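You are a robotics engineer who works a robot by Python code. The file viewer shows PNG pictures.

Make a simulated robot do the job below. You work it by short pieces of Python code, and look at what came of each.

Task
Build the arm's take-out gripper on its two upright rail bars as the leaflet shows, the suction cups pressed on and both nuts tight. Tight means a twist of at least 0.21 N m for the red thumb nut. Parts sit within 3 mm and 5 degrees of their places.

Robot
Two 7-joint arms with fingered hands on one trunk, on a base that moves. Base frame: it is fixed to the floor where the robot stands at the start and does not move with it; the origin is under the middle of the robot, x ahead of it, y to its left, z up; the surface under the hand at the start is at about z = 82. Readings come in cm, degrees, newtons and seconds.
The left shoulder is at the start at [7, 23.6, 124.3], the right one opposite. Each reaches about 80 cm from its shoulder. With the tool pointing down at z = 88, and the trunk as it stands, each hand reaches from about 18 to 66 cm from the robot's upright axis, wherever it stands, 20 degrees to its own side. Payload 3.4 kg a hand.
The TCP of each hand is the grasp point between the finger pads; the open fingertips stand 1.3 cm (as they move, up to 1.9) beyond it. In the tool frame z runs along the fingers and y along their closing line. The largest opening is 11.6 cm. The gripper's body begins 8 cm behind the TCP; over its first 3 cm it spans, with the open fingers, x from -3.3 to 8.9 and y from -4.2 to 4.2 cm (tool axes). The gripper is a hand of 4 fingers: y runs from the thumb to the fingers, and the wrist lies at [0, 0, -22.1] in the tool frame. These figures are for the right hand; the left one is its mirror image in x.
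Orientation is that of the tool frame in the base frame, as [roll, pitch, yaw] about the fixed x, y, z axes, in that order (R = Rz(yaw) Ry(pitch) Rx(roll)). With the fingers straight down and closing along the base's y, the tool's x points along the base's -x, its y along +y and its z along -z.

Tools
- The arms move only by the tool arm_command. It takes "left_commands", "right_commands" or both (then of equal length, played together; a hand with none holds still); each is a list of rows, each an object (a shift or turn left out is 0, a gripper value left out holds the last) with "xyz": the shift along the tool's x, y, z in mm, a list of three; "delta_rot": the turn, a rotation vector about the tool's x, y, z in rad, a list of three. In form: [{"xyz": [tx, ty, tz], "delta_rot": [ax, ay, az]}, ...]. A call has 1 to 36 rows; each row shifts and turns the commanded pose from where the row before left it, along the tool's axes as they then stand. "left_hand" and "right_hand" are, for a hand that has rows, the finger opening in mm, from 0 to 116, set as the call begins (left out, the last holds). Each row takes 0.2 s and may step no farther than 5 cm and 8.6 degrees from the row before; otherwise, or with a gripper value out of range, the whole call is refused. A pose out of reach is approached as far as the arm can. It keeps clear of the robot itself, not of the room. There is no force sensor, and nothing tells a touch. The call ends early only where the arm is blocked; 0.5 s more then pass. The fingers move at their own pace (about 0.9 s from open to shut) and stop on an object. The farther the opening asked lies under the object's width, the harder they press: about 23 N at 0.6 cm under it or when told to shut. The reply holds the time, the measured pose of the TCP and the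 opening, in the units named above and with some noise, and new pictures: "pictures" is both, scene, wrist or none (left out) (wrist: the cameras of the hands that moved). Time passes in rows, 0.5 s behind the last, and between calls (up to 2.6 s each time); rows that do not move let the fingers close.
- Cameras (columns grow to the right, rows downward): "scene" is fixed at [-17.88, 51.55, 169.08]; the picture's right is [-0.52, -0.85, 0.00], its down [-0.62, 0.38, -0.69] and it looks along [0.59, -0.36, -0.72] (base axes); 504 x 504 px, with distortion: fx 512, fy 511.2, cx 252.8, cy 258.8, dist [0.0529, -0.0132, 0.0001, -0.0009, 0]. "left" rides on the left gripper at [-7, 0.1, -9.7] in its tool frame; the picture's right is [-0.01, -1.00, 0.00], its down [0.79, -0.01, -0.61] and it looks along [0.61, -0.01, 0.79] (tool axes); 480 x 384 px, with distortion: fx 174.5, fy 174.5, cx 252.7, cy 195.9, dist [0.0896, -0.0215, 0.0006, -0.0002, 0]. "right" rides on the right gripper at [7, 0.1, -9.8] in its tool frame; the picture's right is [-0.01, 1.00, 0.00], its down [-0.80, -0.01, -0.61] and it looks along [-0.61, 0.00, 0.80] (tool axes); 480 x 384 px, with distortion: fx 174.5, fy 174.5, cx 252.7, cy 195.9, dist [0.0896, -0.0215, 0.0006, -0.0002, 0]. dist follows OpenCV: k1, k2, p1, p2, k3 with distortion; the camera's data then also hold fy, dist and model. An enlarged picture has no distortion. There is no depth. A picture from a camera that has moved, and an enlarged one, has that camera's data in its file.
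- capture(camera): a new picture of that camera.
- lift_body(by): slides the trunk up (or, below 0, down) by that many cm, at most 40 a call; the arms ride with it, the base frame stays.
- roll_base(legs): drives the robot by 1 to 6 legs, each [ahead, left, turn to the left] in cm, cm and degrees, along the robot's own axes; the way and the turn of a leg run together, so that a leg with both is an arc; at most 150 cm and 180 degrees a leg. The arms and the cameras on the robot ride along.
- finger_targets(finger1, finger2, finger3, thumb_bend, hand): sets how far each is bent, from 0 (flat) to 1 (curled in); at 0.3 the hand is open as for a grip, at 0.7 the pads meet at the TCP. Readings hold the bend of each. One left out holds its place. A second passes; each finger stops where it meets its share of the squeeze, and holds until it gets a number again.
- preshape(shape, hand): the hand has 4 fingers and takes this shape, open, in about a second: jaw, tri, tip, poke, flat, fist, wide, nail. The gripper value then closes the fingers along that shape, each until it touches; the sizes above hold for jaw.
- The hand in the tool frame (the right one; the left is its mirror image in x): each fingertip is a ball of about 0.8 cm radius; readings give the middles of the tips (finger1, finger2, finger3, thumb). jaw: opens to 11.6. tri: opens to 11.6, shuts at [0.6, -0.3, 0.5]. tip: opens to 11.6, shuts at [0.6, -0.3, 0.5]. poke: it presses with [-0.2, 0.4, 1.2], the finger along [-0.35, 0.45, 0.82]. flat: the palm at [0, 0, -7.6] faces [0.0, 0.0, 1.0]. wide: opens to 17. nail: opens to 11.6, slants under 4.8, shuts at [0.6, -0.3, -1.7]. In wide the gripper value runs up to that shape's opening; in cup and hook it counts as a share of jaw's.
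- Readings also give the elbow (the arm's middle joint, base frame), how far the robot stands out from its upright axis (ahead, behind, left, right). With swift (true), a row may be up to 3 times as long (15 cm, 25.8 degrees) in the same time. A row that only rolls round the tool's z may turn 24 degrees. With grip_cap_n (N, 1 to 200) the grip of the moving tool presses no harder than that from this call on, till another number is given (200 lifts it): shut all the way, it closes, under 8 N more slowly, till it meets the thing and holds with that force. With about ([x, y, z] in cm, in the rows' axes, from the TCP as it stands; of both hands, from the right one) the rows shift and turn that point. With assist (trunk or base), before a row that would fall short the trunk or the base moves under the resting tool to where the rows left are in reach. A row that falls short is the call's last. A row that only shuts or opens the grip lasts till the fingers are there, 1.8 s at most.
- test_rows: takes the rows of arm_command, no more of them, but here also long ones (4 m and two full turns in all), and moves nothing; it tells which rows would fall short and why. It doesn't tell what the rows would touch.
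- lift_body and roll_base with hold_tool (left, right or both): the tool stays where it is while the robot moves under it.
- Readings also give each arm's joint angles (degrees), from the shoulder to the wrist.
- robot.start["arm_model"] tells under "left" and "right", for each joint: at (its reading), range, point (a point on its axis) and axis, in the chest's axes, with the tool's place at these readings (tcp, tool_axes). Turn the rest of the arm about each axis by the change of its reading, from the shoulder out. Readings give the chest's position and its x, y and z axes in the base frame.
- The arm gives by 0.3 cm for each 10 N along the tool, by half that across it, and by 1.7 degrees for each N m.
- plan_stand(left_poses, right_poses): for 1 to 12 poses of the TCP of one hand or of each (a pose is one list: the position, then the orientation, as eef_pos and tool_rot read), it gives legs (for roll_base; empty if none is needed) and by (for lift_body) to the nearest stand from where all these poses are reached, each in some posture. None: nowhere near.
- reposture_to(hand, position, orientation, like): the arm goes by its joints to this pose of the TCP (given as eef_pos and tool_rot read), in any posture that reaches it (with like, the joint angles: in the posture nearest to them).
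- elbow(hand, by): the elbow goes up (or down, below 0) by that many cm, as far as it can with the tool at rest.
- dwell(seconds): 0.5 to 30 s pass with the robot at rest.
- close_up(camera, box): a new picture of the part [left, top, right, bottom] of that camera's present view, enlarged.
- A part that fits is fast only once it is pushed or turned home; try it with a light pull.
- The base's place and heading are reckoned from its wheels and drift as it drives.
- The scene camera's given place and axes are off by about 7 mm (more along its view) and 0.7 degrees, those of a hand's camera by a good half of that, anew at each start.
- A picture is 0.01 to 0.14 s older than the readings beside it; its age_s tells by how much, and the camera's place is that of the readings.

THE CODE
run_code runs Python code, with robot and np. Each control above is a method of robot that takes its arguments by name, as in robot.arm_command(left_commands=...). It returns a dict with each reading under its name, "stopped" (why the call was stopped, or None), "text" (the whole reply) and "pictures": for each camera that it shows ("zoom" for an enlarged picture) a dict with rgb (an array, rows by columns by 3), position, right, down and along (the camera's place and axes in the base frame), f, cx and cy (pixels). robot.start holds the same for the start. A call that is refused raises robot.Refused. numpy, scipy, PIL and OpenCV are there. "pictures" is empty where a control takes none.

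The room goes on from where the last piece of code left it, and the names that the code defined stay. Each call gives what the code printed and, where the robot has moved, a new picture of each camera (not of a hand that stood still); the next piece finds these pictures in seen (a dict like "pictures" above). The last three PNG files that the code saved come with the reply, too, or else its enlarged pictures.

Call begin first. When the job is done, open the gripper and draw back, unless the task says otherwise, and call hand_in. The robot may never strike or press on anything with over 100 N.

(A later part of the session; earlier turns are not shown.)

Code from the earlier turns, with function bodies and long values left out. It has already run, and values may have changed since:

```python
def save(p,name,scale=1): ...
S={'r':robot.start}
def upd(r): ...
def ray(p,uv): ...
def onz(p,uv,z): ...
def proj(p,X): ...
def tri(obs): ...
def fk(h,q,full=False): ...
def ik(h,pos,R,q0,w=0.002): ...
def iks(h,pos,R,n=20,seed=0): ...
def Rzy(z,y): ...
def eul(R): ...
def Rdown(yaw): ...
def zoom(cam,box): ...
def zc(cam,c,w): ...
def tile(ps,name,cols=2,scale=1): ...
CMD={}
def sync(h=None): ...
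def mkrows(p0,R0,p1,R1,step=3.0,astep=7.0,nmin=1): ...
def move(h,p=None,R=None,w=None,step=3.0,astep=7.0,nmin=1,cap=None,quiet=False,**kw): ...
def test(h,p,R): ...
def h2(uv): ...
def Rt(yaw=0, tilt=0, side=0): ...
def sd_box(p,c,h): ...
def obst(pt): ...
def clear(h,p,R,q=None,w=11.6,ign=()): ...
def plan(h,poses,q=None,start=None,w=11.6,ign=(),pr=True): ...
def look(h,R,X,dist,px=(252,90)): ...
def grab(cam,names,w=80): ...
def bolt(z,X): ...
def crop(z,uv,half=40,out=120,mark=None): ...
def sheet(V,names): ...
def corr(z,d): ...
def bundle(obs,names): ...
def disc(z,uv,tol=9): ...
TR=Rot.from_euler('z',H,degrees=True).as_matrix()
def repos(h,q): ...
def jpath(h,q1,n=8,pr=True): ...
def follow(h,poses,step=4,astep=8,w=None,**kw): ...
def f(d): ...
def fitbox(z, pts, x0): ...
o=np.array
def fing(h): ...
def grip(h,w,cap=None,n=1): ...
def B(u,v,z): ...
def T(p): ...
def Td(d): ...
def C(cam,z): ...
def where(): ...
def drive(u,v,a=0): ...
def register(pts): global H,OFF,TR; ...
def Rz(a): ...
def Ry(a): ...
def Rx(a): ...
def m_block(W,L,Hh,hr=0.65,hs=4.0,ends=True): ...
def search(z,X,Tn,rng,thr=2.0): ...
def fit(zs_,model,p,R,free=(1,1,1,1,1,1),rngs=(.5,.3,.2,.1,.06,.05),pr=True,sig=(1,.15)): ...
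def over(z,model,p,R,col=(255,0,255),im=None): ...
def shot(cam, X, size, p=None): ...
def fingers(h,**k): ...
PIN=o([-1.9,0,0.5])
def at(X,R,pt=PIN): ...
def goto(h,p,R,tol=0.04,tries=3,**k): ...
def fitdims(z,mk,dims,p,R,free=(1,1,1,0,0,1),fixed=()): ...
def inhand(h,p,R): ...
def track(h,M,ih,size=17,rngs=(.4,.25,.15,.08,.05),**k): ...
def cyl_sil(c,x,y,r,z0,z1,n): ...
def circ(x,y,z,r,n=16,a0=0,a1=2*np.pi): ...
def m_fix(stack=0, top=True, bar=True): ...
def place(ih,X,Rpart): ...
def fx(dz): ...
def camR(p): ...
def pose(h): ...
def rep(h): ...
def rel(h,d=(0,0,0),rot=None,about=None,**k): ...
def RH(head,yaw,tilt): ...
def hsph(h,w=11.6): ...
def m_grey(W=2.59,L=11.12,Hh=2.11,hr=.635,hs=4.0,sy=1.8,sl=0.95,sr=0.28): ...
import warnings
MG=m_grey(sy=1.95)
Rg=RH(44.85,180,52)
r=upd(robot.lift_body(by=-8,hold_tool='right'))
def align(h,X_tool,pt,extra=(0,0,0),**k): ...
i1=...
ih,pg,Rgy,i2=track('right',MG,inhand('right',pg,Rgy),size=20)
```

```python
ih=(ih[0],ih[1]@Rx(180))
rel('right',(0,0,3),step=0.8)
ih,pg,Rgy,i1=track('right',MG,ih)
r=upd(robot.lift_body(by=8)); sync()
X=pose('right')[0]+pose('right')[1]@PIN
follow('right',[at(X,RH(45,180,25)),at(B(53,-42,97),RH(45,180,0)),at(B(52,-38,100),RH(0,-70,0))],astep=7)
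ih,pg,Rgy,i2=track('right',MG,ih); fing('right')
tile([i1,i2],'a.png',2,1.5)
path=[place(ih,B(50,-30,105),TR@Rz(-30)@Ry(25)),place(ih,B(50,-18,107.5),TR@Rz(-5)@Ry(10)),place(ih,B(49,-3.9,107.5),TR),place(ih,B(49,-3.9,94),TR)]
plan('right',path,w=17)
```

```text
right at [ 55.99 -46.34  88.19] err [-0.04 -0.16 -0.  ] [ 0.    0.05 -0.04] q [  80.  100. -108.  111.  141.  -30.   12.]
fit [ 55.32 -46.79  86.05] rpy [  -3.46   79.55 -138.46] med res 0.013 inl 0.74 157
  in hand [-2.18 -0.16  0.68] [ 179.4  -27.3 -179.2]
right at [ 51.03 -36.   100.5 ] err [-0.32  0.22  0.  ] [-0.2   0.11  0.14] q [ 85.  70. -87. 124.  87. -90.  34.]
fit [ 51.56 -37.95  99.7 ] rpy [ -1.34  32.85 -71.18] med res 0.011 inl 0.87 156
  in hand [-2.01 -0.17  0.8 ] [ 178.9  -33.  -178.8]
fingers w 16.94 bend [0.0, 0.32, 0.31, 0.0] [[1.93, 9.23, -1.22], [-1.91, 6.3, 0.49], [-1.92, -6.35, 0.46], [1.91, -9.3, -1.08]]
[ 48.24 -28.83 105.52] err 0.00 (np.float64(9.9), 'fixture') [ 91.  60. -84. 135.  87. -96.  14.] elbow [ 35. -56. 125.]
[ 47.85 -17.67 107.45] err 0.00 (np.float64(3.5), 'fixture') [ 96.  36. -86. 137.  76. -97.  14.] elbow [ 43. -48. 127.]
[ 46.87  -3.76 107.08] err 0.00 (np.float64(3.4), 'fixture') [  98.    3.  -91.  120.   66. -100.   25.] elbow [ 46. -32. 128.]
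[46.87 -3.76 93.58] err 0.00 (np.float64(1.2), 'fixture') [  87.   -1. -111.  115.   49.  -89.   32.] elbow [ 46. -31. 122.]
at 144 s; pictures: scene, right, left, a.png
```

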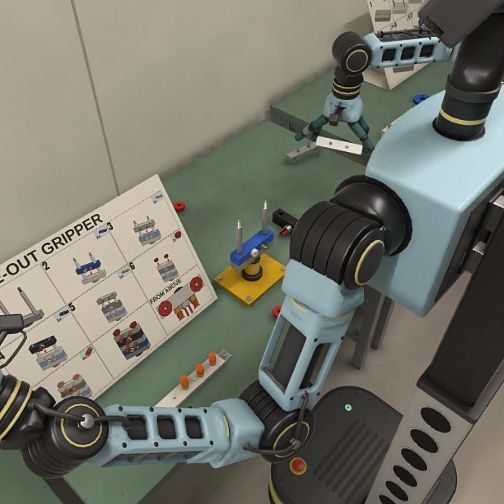

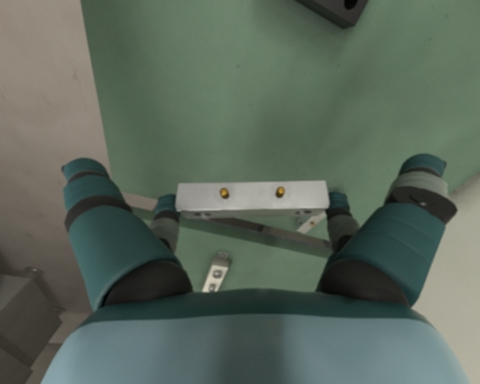

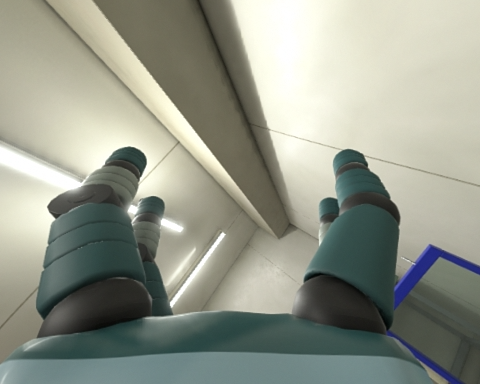

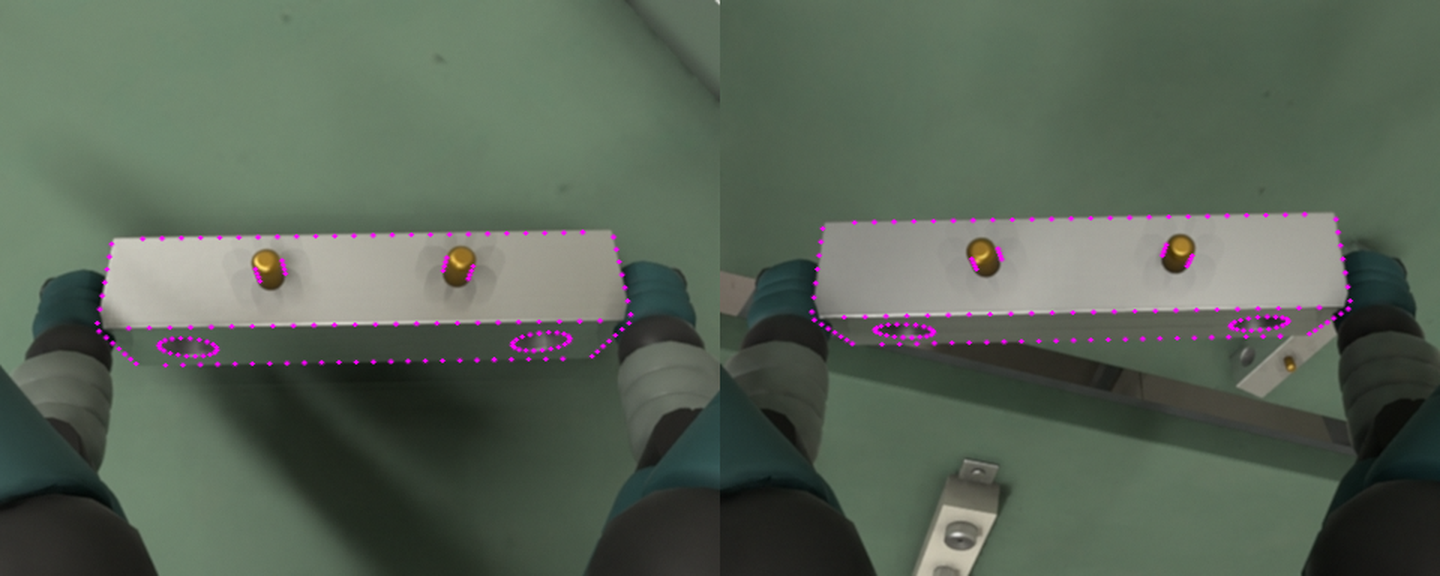

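```python
follow('right',path[:3],step=3.5,astep=6)
def both(M,ih,stack,h='right'):
    ih,p,R,_=track(h,M,ih)
    za=shot(h,B(49,-3.86,98),24); mf=m_fix(stack)
    pf,Rf=fit([za],mf,B(49,-3.86,102.25),TR.copy(),free=(1,1,1,0,0,1),rngs=(.4,.25,.15,.08,.05))
    return ih,p,R,pf,Rf,over(za,mf,pf,Rf,im=over(za,M,p,R,(0,255,0)))
def relplace(h,p,R,pt,Rtg,**k):
    # move so that the part (now at p,R) goes to pt,Rtg, relative to the commanded pose
    ph,Rh=pose(h); Q=Rtg@R.T; pn=pt+Q@(ph-p); pc,Rc=CMD[h]
    return move(h,pc+(pn-ph),Q@Rc,**k)
ih,pg,Rgy,pf,Rf,i1=both(MG,ih,2.1)
relplace('right',pg,Rgy,fx(2.7),Rf,step=1,astep=3)
ih,pg,Rgy,pf,Rf,i1=both(MG,ih,2.1)
zs=shot('scene',B(49,-3.86,100),20)
tile([i1,over(zs,m_fix(2.1),pf,Rf,im=over(zs,MG,pg,Rgy,(0,255,0)))],'a.png',2,1.6)
```

```text
right at [ 46.54  -3.28 107.16] err [-0.33  0.48  0.08] [-0.24  0.37 -0.09] q [  98.    1.  -91.  120.   67. -100.   26.]
fit [ 48.36  -3.39 107.2 ] rpy [-0.12 15.72  0.38] med res 0.006 inl 0.84 119
  in hand [-1.55 -0.14  0.94] [ 179.1  -48.4 -179.1]
fit [ 49.11  -3.84 102.04] rpy [ 0.    0.   -0.11] med res 0.032 inl 0.49 160
right at [ 47.59  -3.92 104.12] err [-0.11  0.27 -0.01] [0.15 0.27 0.04] q [  99.   -4. -104.  124.   50. -103.   38.]
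fit [ 49.35  -4.09 104.6 ] rpy [0.29 0.51 0.12] med res 0.004 inl 0.87 83
  in hand [-1.53 -0.19  1.  ] [ 179.1  -49.  -179.2]
fit [ 49.23  -3.81 102.14] rpy [ 0.    0.   -0.37] med res 0.025 inl 0.55 119
at 150 s; pictures: scene, right, a.png
```

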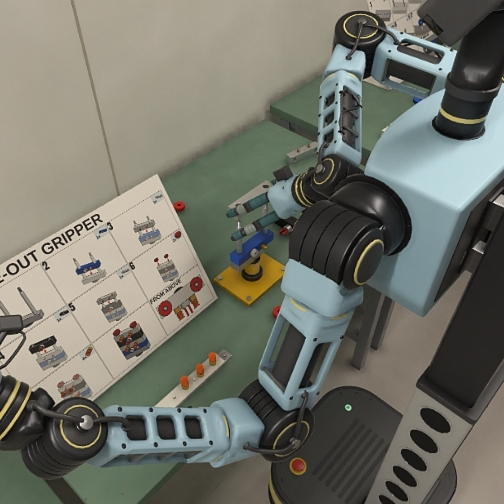

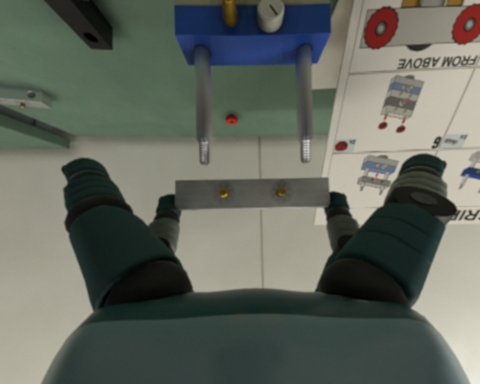

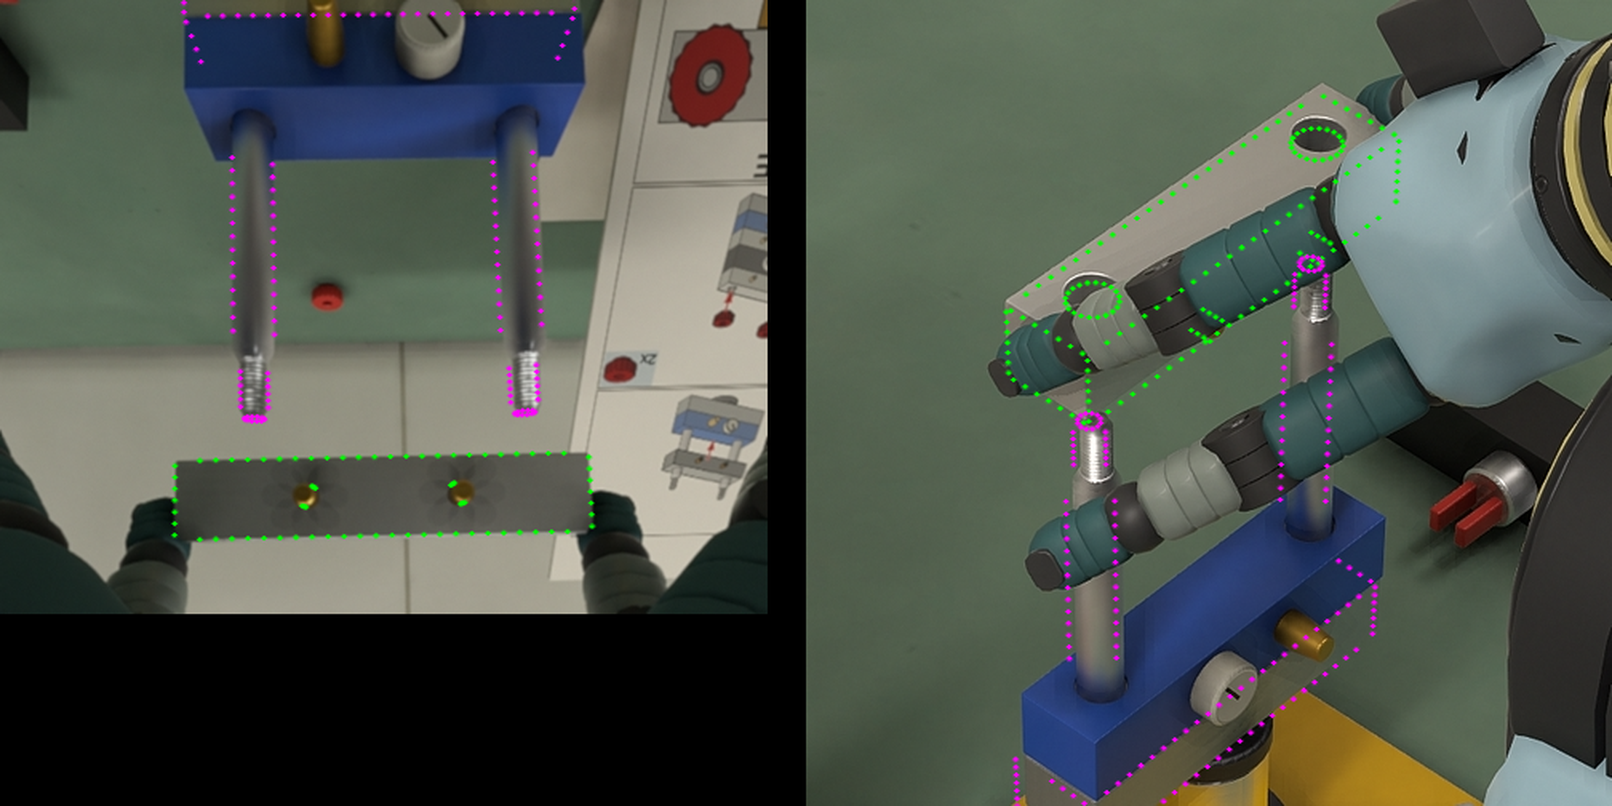

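```python
def m_stack(blocks,top=True):
    # fixture with seated blocks; blocks: list of heights
    st=sum(blocks)
    def g(c):
        E=[]
        for y in(4,-4):
            if st<7.5: E+=cyl_sil(c,0,y,0.595,-11.2+st+1.2,-2.6,14)
            if top:
                E+=cyl_sil(c,0,y,0.38,-1.4,-.35,6)
                if c[2]>3: E+=circ(0,y,0,.285,12)
        Hh=blocks[-1] if blocks else 2.0; zc_=o([0,0,-11.15+st-Hh/2])
        E+=[(p+zc_,t) for p,t in m_block(2.59,11.12,Hh)(c-zc_) if abs(abs(p[1])-4)>.7 or(abs(p[0])>1 and p[0]*c[0]>0)]
        return E
    return g
def shiftcam(z,model,p,R):
    p2,_=fit([z],model,p,R,free=(1,1,1,0,0,0),rngs=(.4,.25,.15,.08,.05),pr=False,sig=(.1,.1))
    d=p-p2; v=p-z['position'];v/=np.linalg.norm(v); d-=v*(d@v)
    z=dict(z); z['position']=z['position']+d; print('  scene shift',Td(d)); return z
def both2(M,ih,blocks,h='right'):
    mf=m_stack(blocks); za=shot(h,B(49,-3.86,99),22)
    pf,Rf=fit([za],mf,B(49,-3.86,102.25),TR.copy(),free=(1,1,1,0,0,1),rngs=(.4,.25,.15,.08,.05))
    zs=shiftcam(shot('scene',B(49,-3.86,99),20),mf,pf,Rf)
    ph,Rh=pose(h); p=ph+Rh@ih[0];R=Rh@ih[1]; z=shot(h,p,17)
    p,R=fit([z,zs],M,p,R,rngs=(.4,.25,.15,.08,.05,.05)); ih=inhand(h,p,R)
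    print('  rel to tips',Rf.T@(p-pf),o(eul(Rf.T@R)).round(1),'in hand',ih[0],o(eul(ih[1])).round(1))
    tile([over(za,mf,pf,Rf,im=over(za,M,p,R,(0,255,0))),over(zs,mf,pf,Rf,im=over(zs,M,p,R,(0,255,0)))],'a.png',2,1.6)
    return ih,p,R,pf,Rf
ih,pg,Rgy,pf,Rf=both2(MG,ih,[2.11])
```

```text
fit [ 49.07  -3.76 102.22] rpy [ 0.    0.   -0.31] med res 0.014 inl 0.71 156
  scene shift [ 0.02  0.12 -0.09]
fit [ 49.5   -4.06 104.61] rpy [0.19 0.18 0.18] med res 0.020 inl 0.63 243
  rel to tips [ 0.44 -0.3   2.39] [0.2 0.2 0.5] in hand [-1.63 -0.15  1.11] [ 179.1  -48.7 -179.3]
at 150 s; pictures: a.png
```

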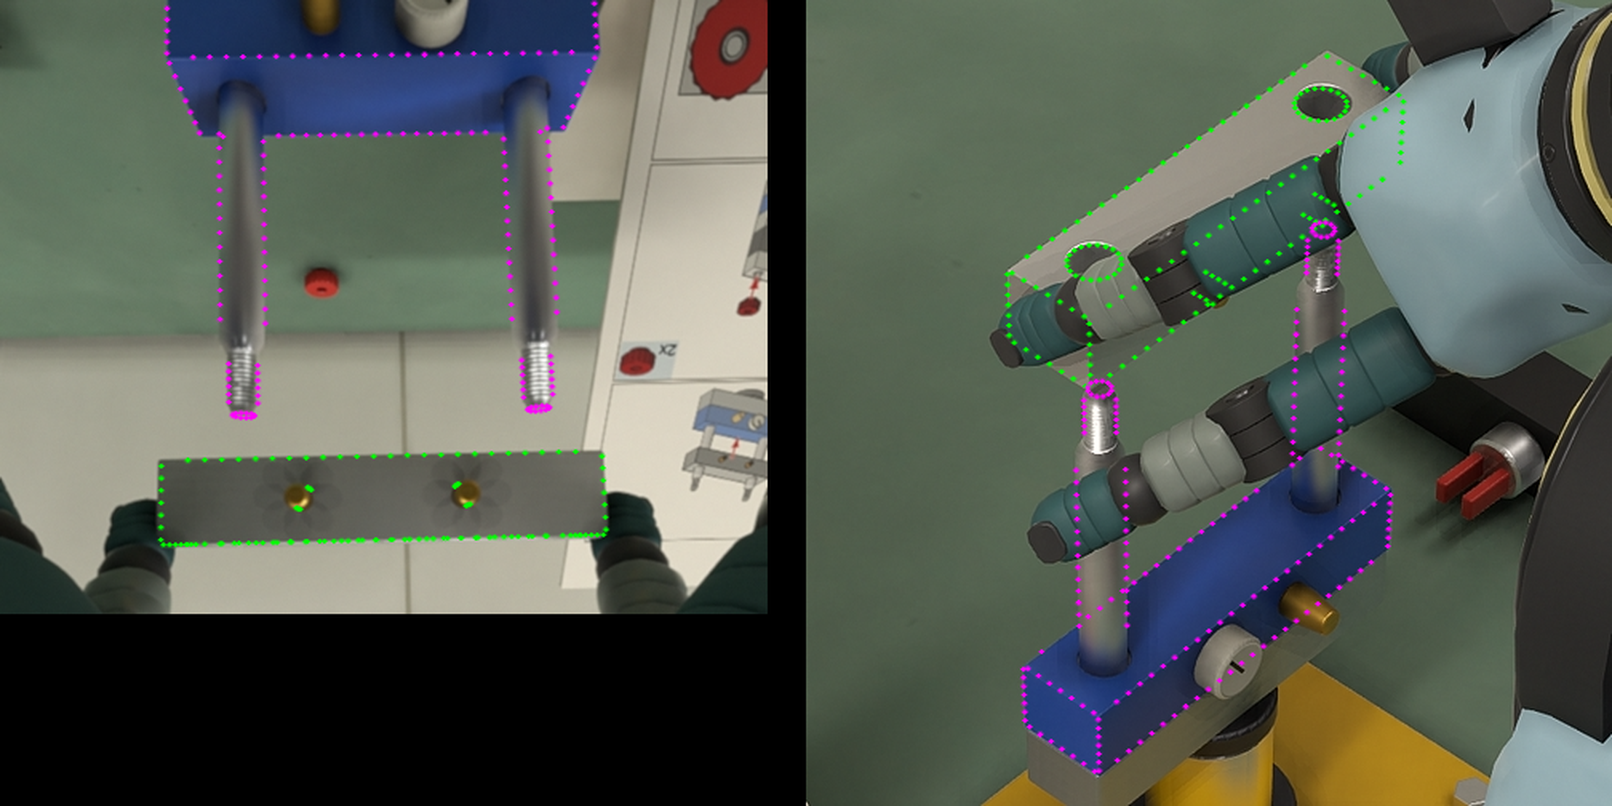

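```python
rel('right',(-0.38,0.31,-0.8),rot=(-0.2,0,-0.45),about=ih[0],step=0.5)
ih,pg,Rgy,pf,Rf=both2(MG,ih,[2.11])
```

```text
right at [ 47.05  -3.72 103.22] err [-0.27  0.15 -0.11] [-0.18  0.27  0.05] q [  98.   -6. -105.  123.   50. -104.   39.]
fit [ 48.97  -3.84 102.18] rpy [ 0.   0.  -0.3] med res 0.008 inl 0.83 144
  scene shift [-0.08  0.05 -0.1 ]
fit [ 48.95  -3.94 103.71] rpy [-0.42 -0.01 -0.5 ] med res 0.016 inl 0.70 241
  rel to tips [-0.02 -0.1   1.53] [-0.4 -0.  -0.2] in hand [-1.62 -0.23  1.1 ] [ 178.7  -48.5 -178.9]
at 151 s; pictures: scene, right, a.png
```

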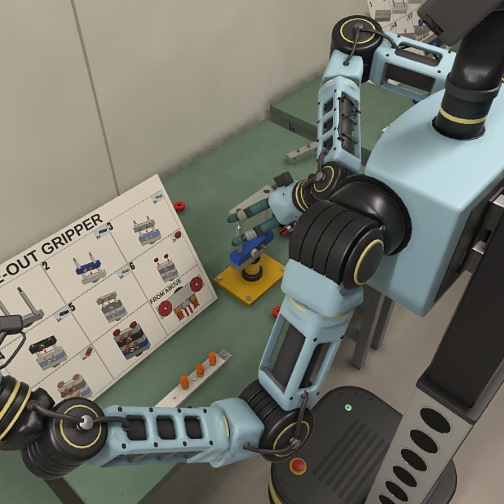

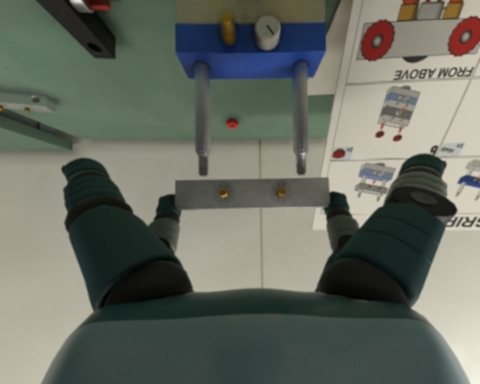

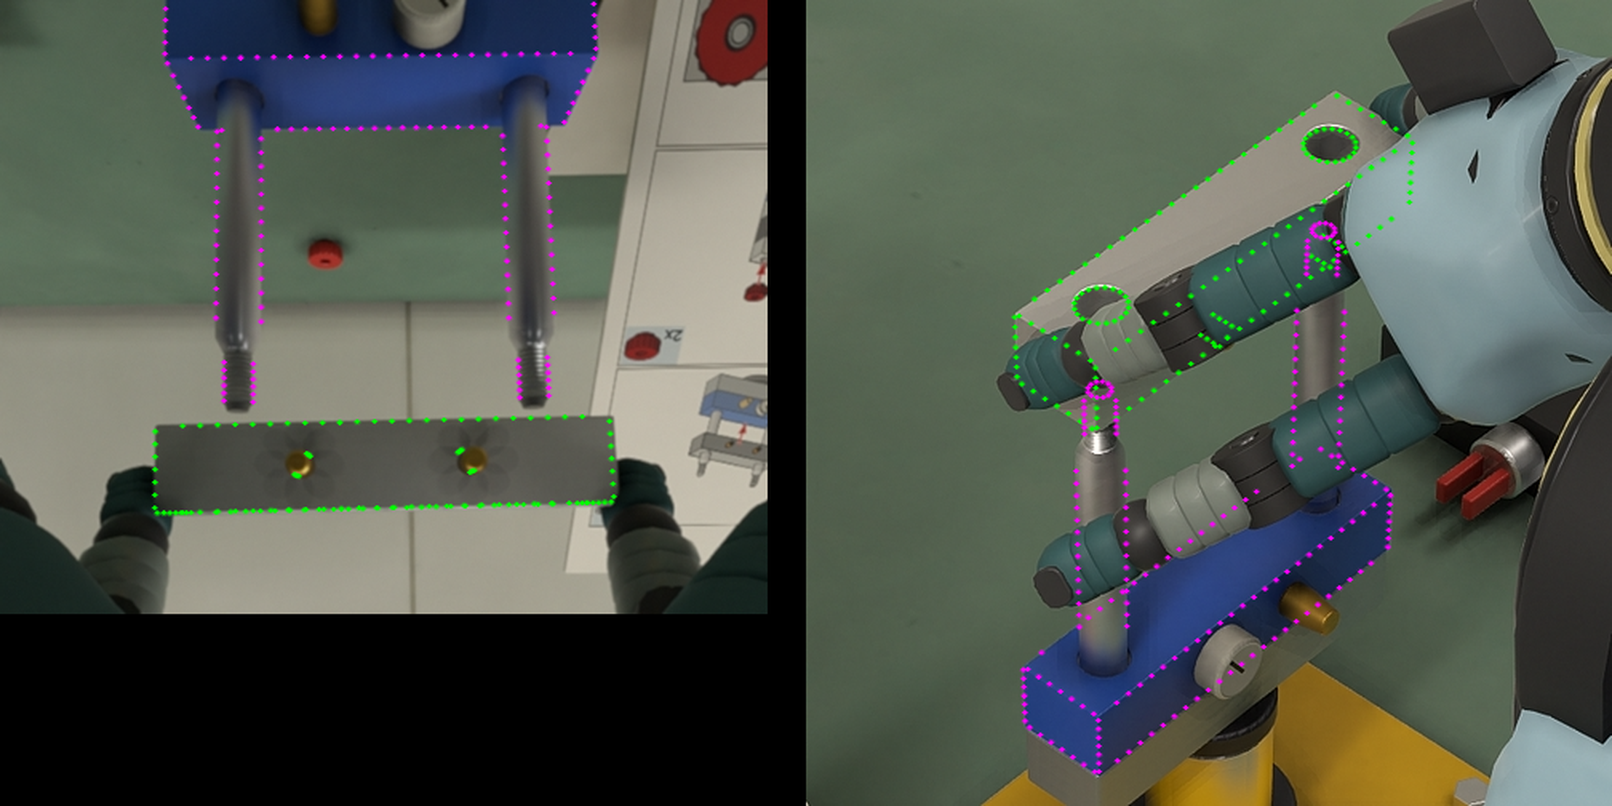

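```python
def descend(M,ih,ztar,first=(0,0,0),stages=(2.2,2.0,3.0,3.0),h='right'):
    ih,p,R,im=track(h,M,ih); z=T(p)[2]; d0=o(first,float)
    for s in stages:
        s=min(s,z-ztar)
        if s<0.05: break
        if not rel(h,d0+o([0,0,-s]),step=0.45): return False,ih,im
        d0=o([0.,0,0]); ih2,p,R,im=track(h,M,ih); z2=T(p)[2]
        slip=np.linalg.norm(ih2[0]-ih[0]); ih=ih2
        if z-z2<s-0.45 or slip>0.45: print('HELD UP',z,z2,slip); return False,ih,im
        z=z2
    return True,ih,im
p,R=CMD['right']; print(test('right',p-[0,0,9.5],R).split('\n')[0])
ok,ih,i1=descend(MG,ih,94.15,(0,0.08,0))
if ok:
    fingers('right',finger2=0.15,finger3=0.15)
    ih,pg,Rgy,i1=track('right',MG,ih)
tile([i1,shot('scene',B(49,-3.86,97),20)],'a.png',2,1.6)
```

```text
every row is in reach
fit [ 48.79  -3.89 103.71] rpy [-0.31  0.23 -0.63] med res 0.007 inl 0.88 120
  in hand [-1.52 -0.18  0.98] [ 178.7  -48.7 -178.7]
right at [ 47.1   -3.71 101.07] err [-0.22  0.08 -0.06] [-0.17  0.33  0.  ] q [  96.   -7. -109.  122.   47. -102.   41.]
fit [ 48.82  -3.87 101.53] rpy [-0.3   1.64 -0.69] med res 0.005 inl 0.89 83
  in hand [-1.49 -0.17  0.99] [ 178.6  -50.  -178.6]
right at [47.16 -3.7  99.07] err [-0.16  0.09 -0.07] [-0.23  0.29  0.23] q [  95.   -8. -112.  121.   46. -101.   42.]
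fit [49.   -3.85 99.53] rpy [-0.3   0.33 -0.53] med res 0.006 inl 0.85 120
  in hand [-1.57 -0.16  1.07] [ 178.7  -48.8 -178.6]
right at [47.09 -3.85 96.1 ] err [-0.23 -0.06 -0.03] [-0.08  0.23  0.05] q [  93.  -10. -117.  118.   43.  -99.   45.]
fit [49.01 -4.   96.54] rpy [-0.05  0.36 -0.31] med res 0.008 inl 0.83 119
  in hand [-1.61 -0.16  1.15] [ 179.2  -48.9 -179.2]
right at [47.15 -3.73 93.7 ] err [-0.17  0.05 -0.04] [-0.14  0.13  0.09] q [  90.  -11. -120.  116.   40.  -97.   46.]
fit [48.98 -3.86 94.13] rpy [ 0.2   0.94 -0.6 ] med res 0.005 inl 0.94 80
  in hand [-1.54 -0.13  1.09] [ 179.1  -49.5 -178.7]
fingers w 16.94 bend [0.0, 0.14, 0.14, 0.0] [[1.93, 9.23, -1.22], [-1.86, 7.97, -0.24], [-1.94, -8.0, -0.14], [1.91, -9.3, -1.08]]
fit [49.02 -3.86 94.37] rpy [ 0.13  0.77 -0.42] med res 0.006 inl 0.94 83
  in hand [-1.69 -0.09  1.03] [ 179.3  -49.3 -179. ]
at 158 s; pictures: scene, right, a.png
```

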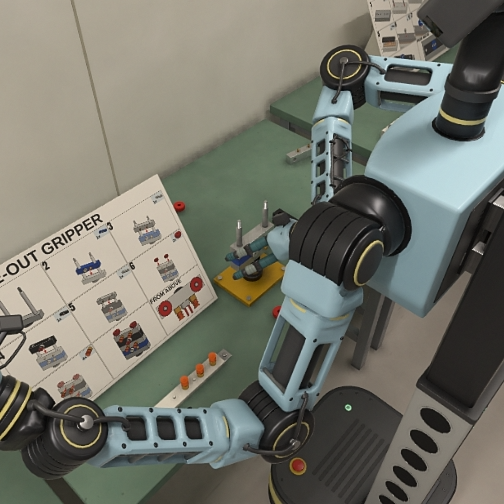

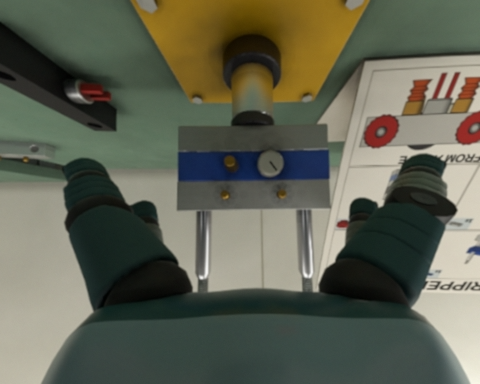

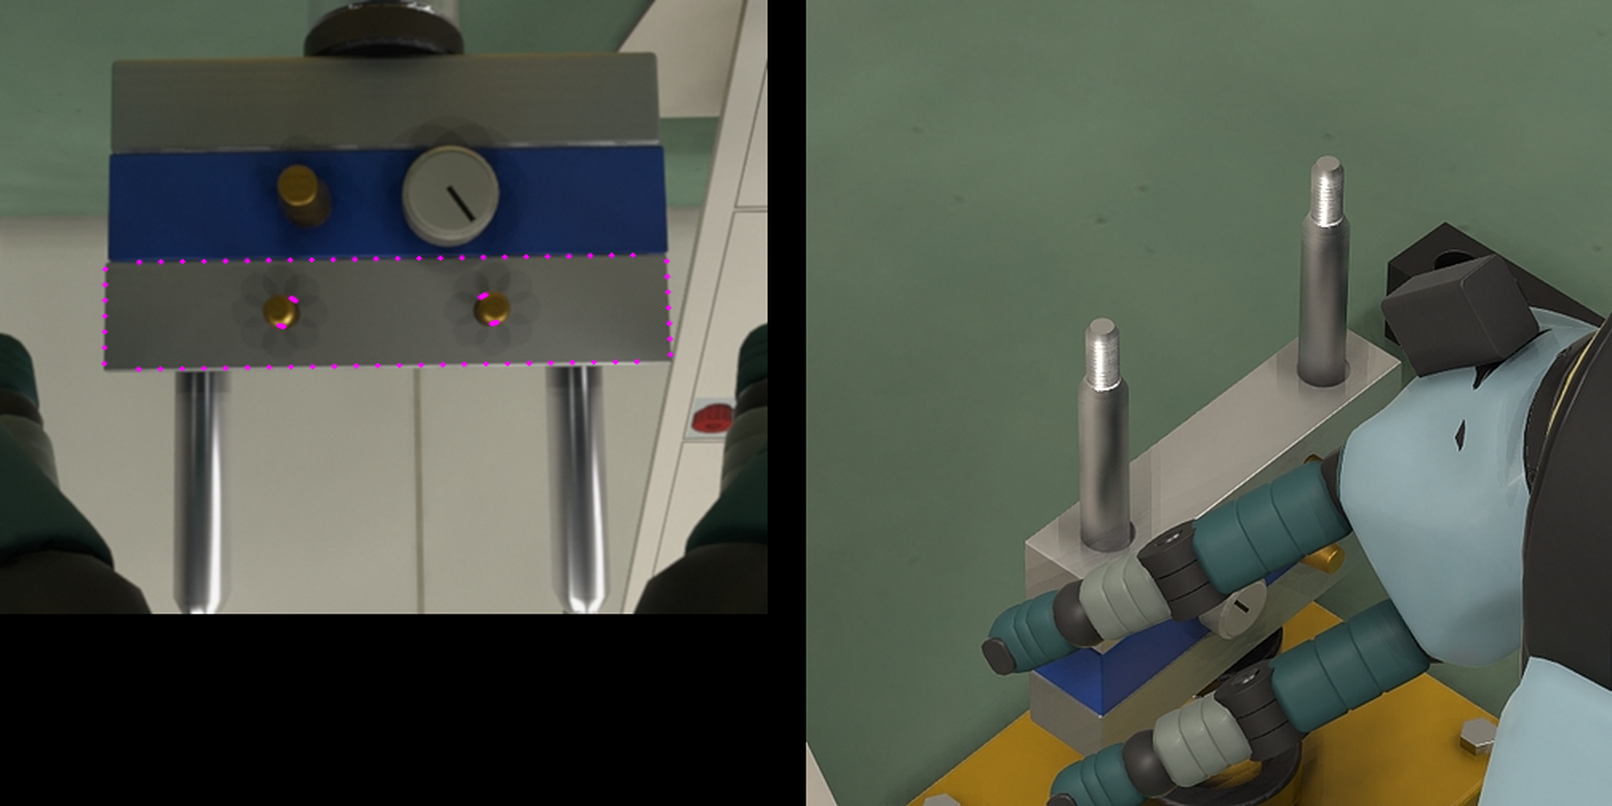

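```python
rel('right',(-3,0,2),step=1.5); rel('right',(0,-3,13))
pk=B(52.45,-22.5,83.65); Rk=TR@Rz(-91.5)
path=[(B(47,-16,108),Rt(0,15)),(B(52.4,-22.5,100),Rt(-1.5,0)),(B(52.4,-22.5,91),Rt(-1.5,0))]
sync(); plan('right',path,w=17); follow('right',path[:2])
upd(robot.preshape(shape='jaw',hand='right')); move('right',*path[2],w=90)
MK=m_block(2.59,11.12,2.9,.635)
z1=shot('right',pk,20)
pk,Rk=fit([z1],MK,pk,Rk,free=(1,1,1,0,0,1),rngs=(.7,.5,.3,.2,.1,.06))
save(over(z1,MK,pk,Rk),'a.png',2)
```

```text
['time_s: 159.1', 'left_grip_width: 11.57', 'left_shape: jaw', 'right_grip_width: 16.94', 'right_shape: fingers', "right hand out of reach, approached as far as the arm can: row 2 (row 2: the arm would meet the robot's body; short by 0.6 cm and 0.0 degrees)"]
right at [45.58 -3.64 94.72] err [ 1.27  0.15 -1.02] [-0.05  0.23  0.1 ] q [  90.  -12. -118.  118.   42. -100.   47.]
['time_s: 160.3', 'left_grip_width: 11.57', 'left_shape: jaw', 'right_grip_width: 16.94', 'right_shape: fingers', "right hand out of reach, approached as far as the arm can: row 3 (row 3: the arm would meet the robot's body; short by 1.0 cm and 0.0 degrees)"]
right at [ 45.5   -5.25 101.49] err [-0.08  1.39 -6.23] [-0.04 -0.03 -0.01] q [  97.   -6. -108.  127.   49. -105.   44.]
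[ 47. -16. 108.] err 0.00 (np.float64(1.5), 'fixture') [ 97.  33. -86. 132.  85. -94.   8.] elbow [ 43. -46. 128.]
[ 52.4 -22.5 100. ] err 0.00 (np.float64(0.4), 'fixture') [ 88.  43. -91. 116.  87. -88. -16.] elbow [ 41. -51. 123.]
[ 52.4 -22.5  91. ] err 0.00 (np.float64(2.8), 'fixture') [ 79.  42. -98. 112.  76. -79. -17.] elbow [ 41. -50. 120.]
right at [ 52.29 -22.41 100.22] err [-0.11  0.09  0.22] [-0.3   0.07  0.3 ] q [ 91.  43. -94. 117.  89. -87. -15.]
right at [ 52.49 -22.53  91.4 ] err [ 0.09 -0.03  0.4 ] [-0.33 -0.23  0.31] q [  82.   41. -100.  113.   78.  -78.  -16.]
fit [ 52.5  -22.71  83.6 ] rpy [  0.     0.   -91.68] med res 0.008 inl 0.90 129
at 165 s; pictures: scene, right, a.png
```

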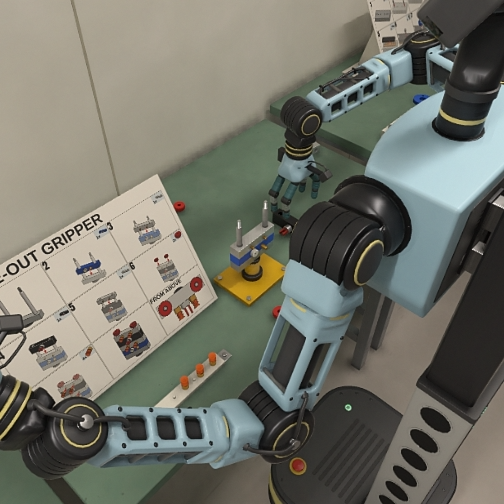

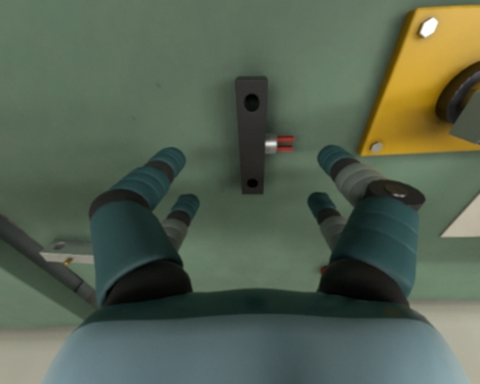

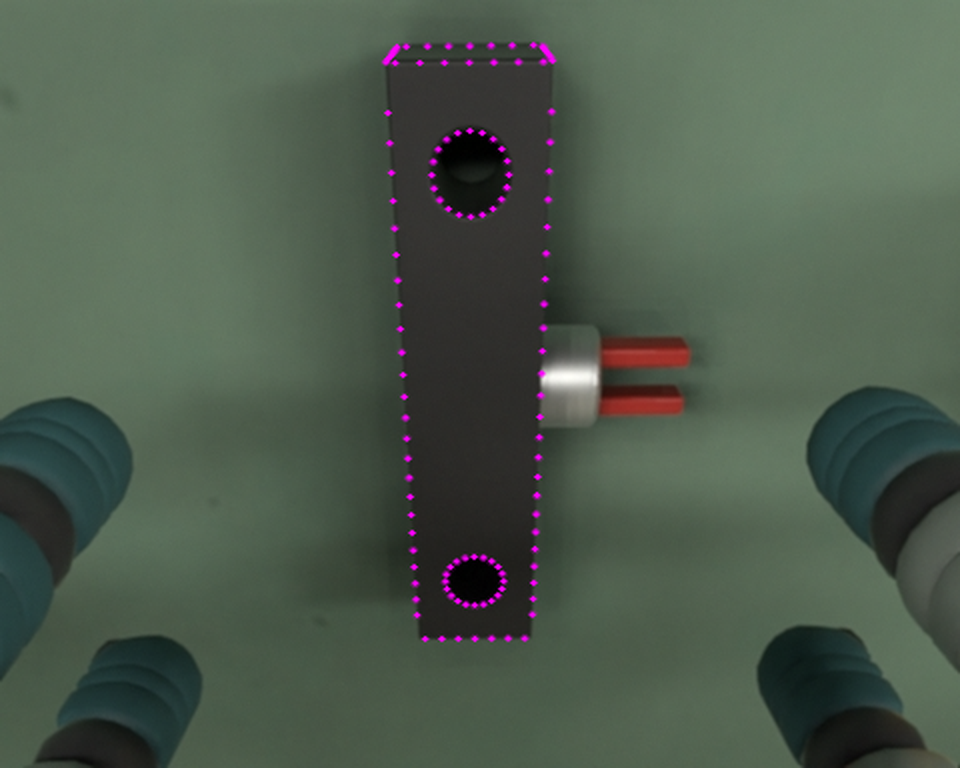

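```python
_move,_follow=move,follow
def move(*a,**k):
    if not _move(*a,**k): raise RuntimeError('move fell short')
    return True
def follow(*a,**k):
    if not _follow(*a,**k): raise RuntimeError('move fell short')
    return True
ih=inhand('right',pk,Rk); print(ih[0],eul(ih[1]))
GP=o([0,0,1.1])
align('right',ih[0],GP,(0,0,2.0),w=55,step=1.5)
ih,pk,Rk,i1=track('right',MK,inhand('right',pk,Rk),size=22,free=(1,1,1,0,0,1))
align('right',ih[0],GP,step=0.7)
ih,pk,Rk,i1=track('right',MK,inhand('right',pk,Rk),size=22,free=(1,1,1,0,0,1))
assert np.linalg.norm(ih[0]-GP)<0.25
grip('right',0)
ih,pk,Rk,i2=track('right',MK,ih,size=22)
rel('right',(0,0,3),step=0.8); fing('right')
ih,pk,Rk,i3=track('right',MK,ih,size=22)
tile([i1,i2,i3],'a.png',3)
```

```text
[ 0.02 -0.14  7.81] [179.76344700572633, -0.32653416504221605, -89.50973060776253]
right at [ 52.59 -22.55  86.61] err [0.21 0.09 0.32] [-0.32 -0.17  0.29] q [  78.   39. -104.  109.   74.  -73.  -16.]
fit [ 52.58 -22.69  83.56] rpy [  0.     0.   -91.73] med res 0.009 inl 0.85 124
  in hand [ 0.02 -0.12  3.05] [179.8  -0.3 -89.5]
right at [ 52.5  -22.69  84.47] err [0.14 0.07 0.14] [-0.28 -0.16  0.24] q [  76.   38. -106.  107.   72.  -71.  -16.]
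fit [ 52.54 -22.65  83.46] rpy [  0.    -0.   -91.75] med res 0.013 inl 0.80 126
  in hand [-0.03  0.05  1.01] [179.8  -0.3 -89.5]
jaw w 2.19 bend [0.63, 0.63, 0.64, 0.63] [[1.88, 1.93, 0.46], [-1.85, 1.86, 0.55], [-1.92, -1.71, 0.49], [1.87, -1.76, 0.46]]
fit [ 52.43 -22.74  83.55] rpy [  0.04  -0.05 -91.5 ] med res 0.012 inl 0.78 126
  in hand [-0.06 -0.03  0.89] [179.8  -0.2 -89.7]
right at [ 52.5  -22.72  87.49] err [0.14 0.04 0.15] [-0.21 -0.12  0.31] q [  79.   40. -103.  110.   74.  -74.  -16.]
jaw w 2.19 bend [0.63, 0.63, 0.64, 0.63] [[1.88, 1.93, 0.46], [-1.85, 1.86, 0.55], [-1.92, -1.71, 0.49], [1.87, -1.76, 0.46]]
fit [ 52.56 -22.73  86.61] rpy [ -0.08  -0.77 -91.61] med res 0.012 inl 0.81 129
  in hand [-0.06 -0.01  0.88] [179.8   0.6 -89.6]
at 170 s; pictures: scene, right, a.png
```

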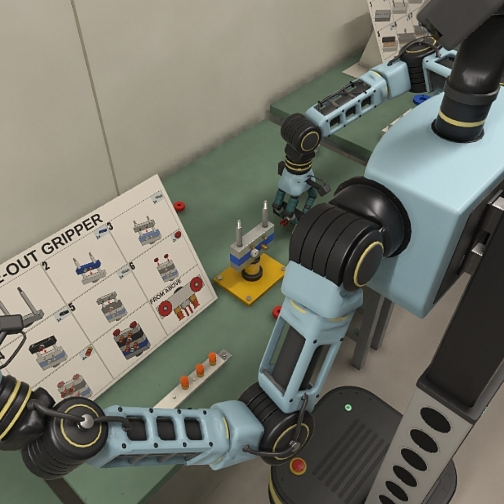

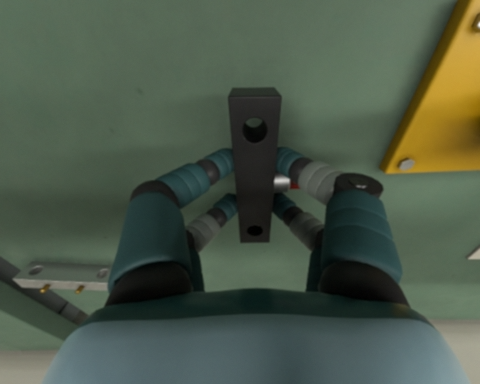

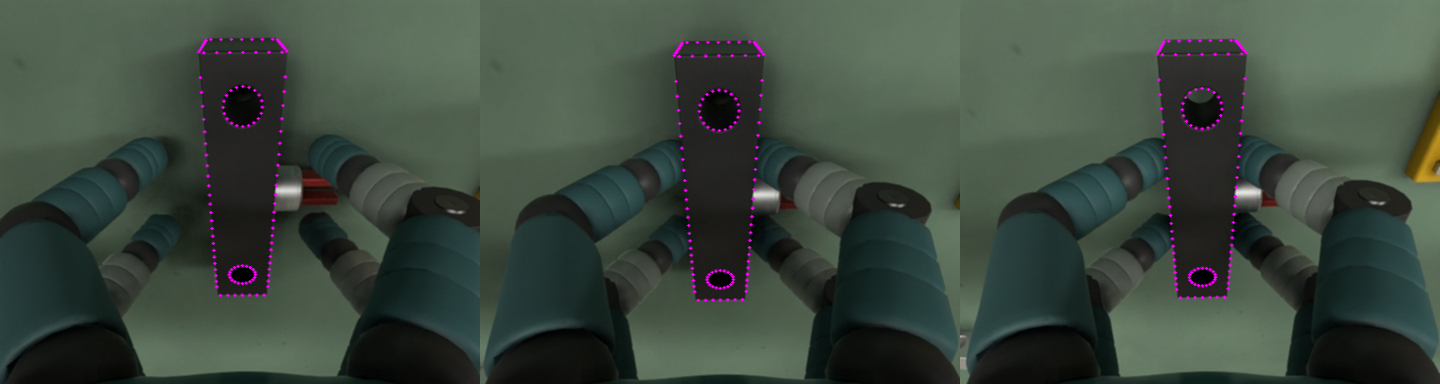

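```python
path=[place(ih,B(52.5,-23,100),TR@Rz(-91)),place(ih,B(52,-21,107),TR@Rz(-45)),place(ih,B(49,-8,107),TR),place(ih,B(49,-3.86,106),TR)]
sync(); plan('right',path+[place(ih,B(49,-3.86,96.7),TR)],w=2.5)
follow('right',path,step=3.5,astep=7)
ih,pk,Rk,i1=track('right',MK,ih,size=22)
def scene_rel(M,ih,blocks,h='right'):
    mf=m_stack(blocks); pf,Rf=B(49,-3.86,102.25),TR.copy()
    zs=shiftcam(shot('scene',B(49,-3.86,100),20),mf,pf,Rf)
    ph,Rh=pose(h); p=ph+Rh@ih[0];R=Rh@ih[1]
    p2,R2=fit([zs],M,p,R,free=(1,1,0,0,0,1),rngs=(.4,.25,.15,.08,.05,.05))
    print('  by hand',Rf.T@(p-pf),'by scene',Rf.T@(p2-pf))
    return zs,over(zs,mf,pf,Rf,im=over(zs,M,p2,R2,(0,255,0)))
zs,i2=scene_rel(MK,ih,[2.11,2.11])
za=shot('right',B(49,-5,101),22)
tile([over(za,m_stack([2.11,2.11]),B(49,-3.86,102.25),TR,im=over(za,MK,pk,Rk,(0,255,0))),i2],'a.png',2,1.6)
```

```text
[ 52.44 -22.99 100.88] err 0.00 (np.float64(8.2), 'fixture') [ 91.  45. -93. 117.  90. -87. -17.] elbow [ 40. -51. 124.]
[ 51.95 -21.04 107.88] err 0.00 (np.float64(9.4), 'fixture') [ 97.  41. -86. 115.  99. -95. -61.] elbow [ 41. -50. 127.]
[ 48.99  -8.06 107.88] err 0.00 (np.float64(4.5), 'fixture') [ 96.  15. -85. 104.  98. -95. -91.] elbow [ 46. -38. 127.]
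[ 48.99  -3.92 106.88] err 0.00 (np.float64(3.5), 'fixture') [ 96.   6. -86.  96.  97. -93. -91.] elbow [ 46. -34. 127.]
[48.99 -3.92 97.58] err 0.00 (np.float64(-0.2), 'fixture') [ 88.   6. -95.  97.  88. -85. -90.] elbow [ 46. -34. 123.]
right at [ 49.1   -4.12 106.86] err [ 0.11 -0.2  -0.03] [-0.05 -0.04 -0.13] q [ 96.   7. -87.  97.  96. -93. -90.]
fit [ 49.11  -4.04 105.97] rpy [ 0.07 -0.03 -0.07] med res 0.009 inl 0.74 129
  in hand [-0.07 -0.02  0.89] [179.9   0.6 -89.6]
  scene shift [-0.08  0.05 -0.11]
fit [ 49.03  -3.97 105.97] rpy [ 0.07 -0.03 -0.33] med res 0.017 inl 0.70 133
  by hand [ 0.11 -0.18  3.72] by scene [ 0.03 -0.11  3.72]
at 175 s; pictures: scene, right, a.png
```

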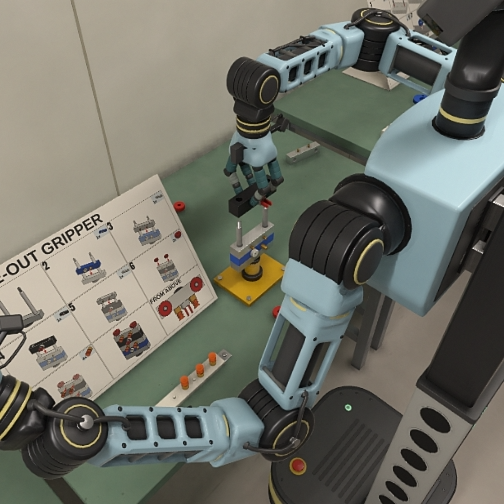

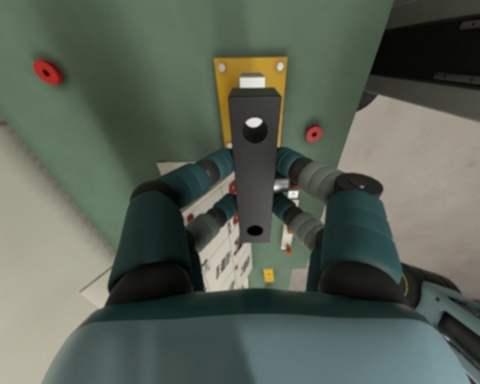

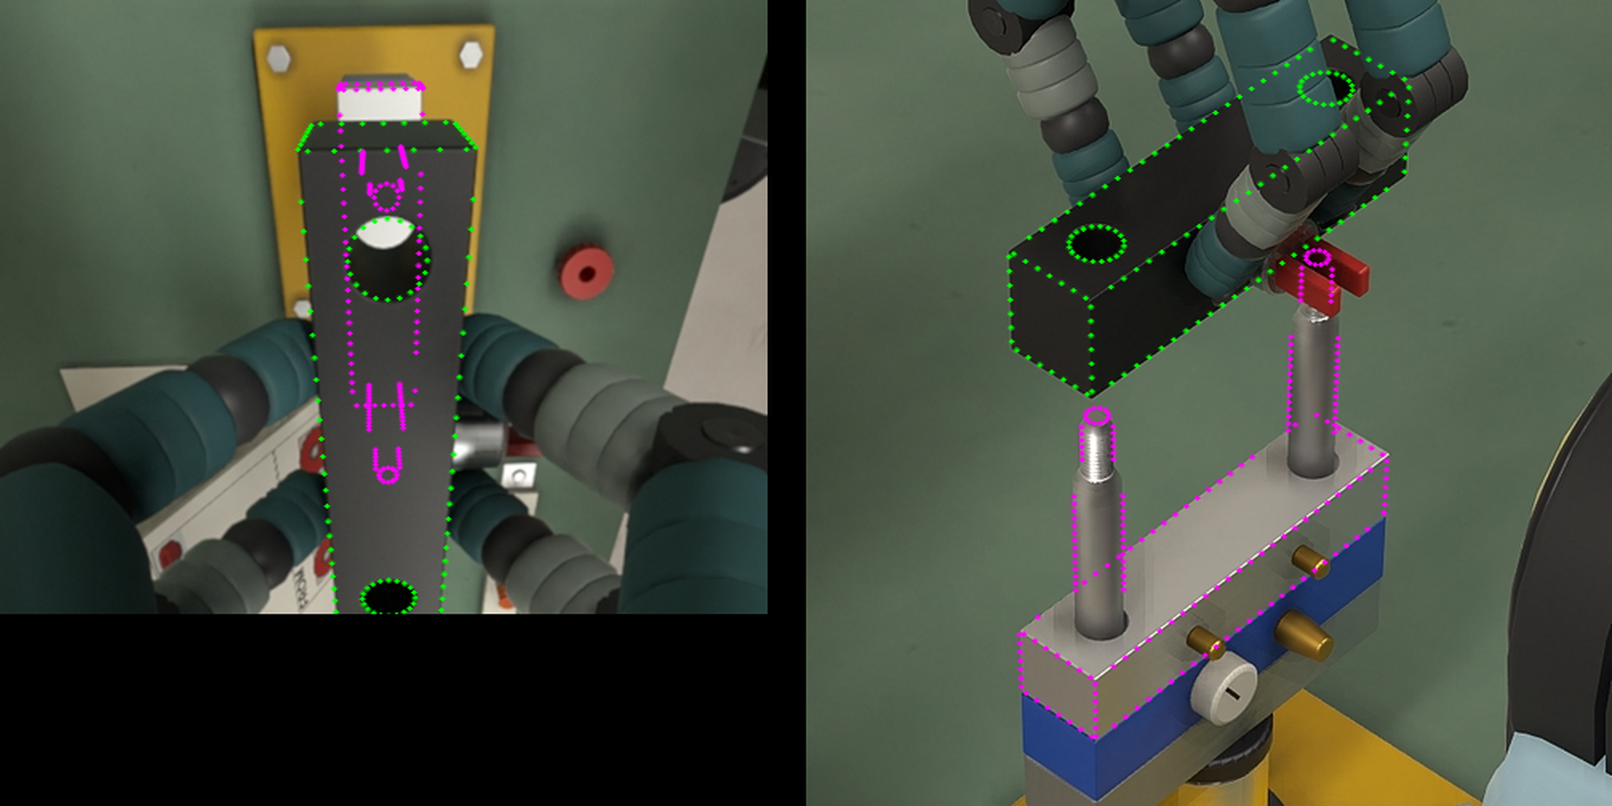

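```python
rel('right',(-0.07,0.14,-1.8),step=0.6)
zs,i2=scene_rel(MK,ih,[2.11,2.11])
def track(h,M,ih,size=None,rngs=(.4,.25,.15,.08,.05),**k):
    size=size or (22 if M is MK else 17)
    ph,Rh=pose(h); p=ph+Rh@ih[0];R=Rh@ih[1]; z=shot(h,p,size); p,R=fit([z],M,p,R,rngs=rngs,**k); ih=inhand(h,p,R)
    print('  in hand',ih[0],o(eul(ih[1])).round(1)); return ih,p,R,over(z,M,p,R)
ok,ih,i1=descend(MK,ih,96.7,stages=(1.5,1.6,2.2,3))
if ok:
    grip('right',50)
    ih,pk,Rk,i1=track('right',MK,ih)
tile([i1,shot('scene',B(49,-3.86,97),20)],'a.png',2,1.6)
```

```text
right at [ 48.76  -3.74 105.05] err [-0.16  0.04 -0.03] [-0.04 -0.05 -0.09] q [ 94.   6. -88.  97.  95. -91. -90.]
  scene shift [-0.08  0.06 -0.11]
fit [ 48.95  -3.82 104.16] rpy [ 0.09 -0.04 -0.27] med res 0.019 inl 0.61 132
  by hand [-0.23  0.2   1.91] by scene [-0.05  0.04  1.91]
fit [ 48.77  -3.66 104.17] rpy [ 0.07  0.09 -0.08] med res 0.010 inl 0.74 129
  in hand [-0.07 -0.02  0.88] [179.9   0.4 -89.6]
right at [ 48.91  -3.65 103.62] err [-0.01  0.13  0.04] [-0.09  0.03 -0.12] q [ 93.   6. -90.  98.  93. -90. -90.]
fit [ 48.92  -3.57 102.74] rpy [ 0.06  0.09 -0.1 ] med res 0.010 inl 0.76 129
  in hand [-0.07 -0.02  0.88] [179.9   0.5 -89.6]
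right at [ 48.94  -3.89 101.92] err [ 0.02 -0.11 -0.06] [-0.16 -0.1  -0.05] q [ 91.   7. -91.  98.  91. -89. -90.]
fit [ 48.97  -3.82 101.04] rpy [-0.09 -0.12  0.12] med res 0.012 inl 0.77 129
  in hand [-0.07 -0.03  0.88] [179.9   0.6 -89.8]
right at [48.99 -3.95 99.58] err [ 0.06 -0.17 -0.2 ] [-0.09 -0.1  -0.13] q [ 89.   6. -93.  98.  89. -87. -90.]
fit [49.05 -3.87 98.69] rpy [0.25 0.11 0.05] med res 0.011 inl 0.72 123
  in hand [-0.08 -0.08  0.89] [-179.9    0.4  -89.8]
right at [48.97 -3.89 97.87] err [ 0.04 -0.11  0.07] [-0.11 -0.07 -0.04] q [ 87.   6. -95.  97.  87. -85. -90.]
fit [49.05 -3.82 96.97] rpy [0.12 0.09 0.12] med res 0.010 inl 0.77 121
  in hand [-0.08 -0.09  0.9 ] [-180.     0.4  -89.7]
jaw w 5.02 bend [0.53, 0.53, 0.52, 0.52] [[1.95, 3.33, 0.52], [-1.88, 3.28, 0.54], [-1.93, -3.4, 0.46], [1.99, -3.31, 0.45]]
fit [49.02 -3.85 96.9 ] rpy [0.16 0.1  0.06] med res 0.006 inl 0.79 120
  in hand [-0.12 -0.18  0.76] [179.9   0.5 -89.7]
at 183 s; pictures: scene, right, a.png
```

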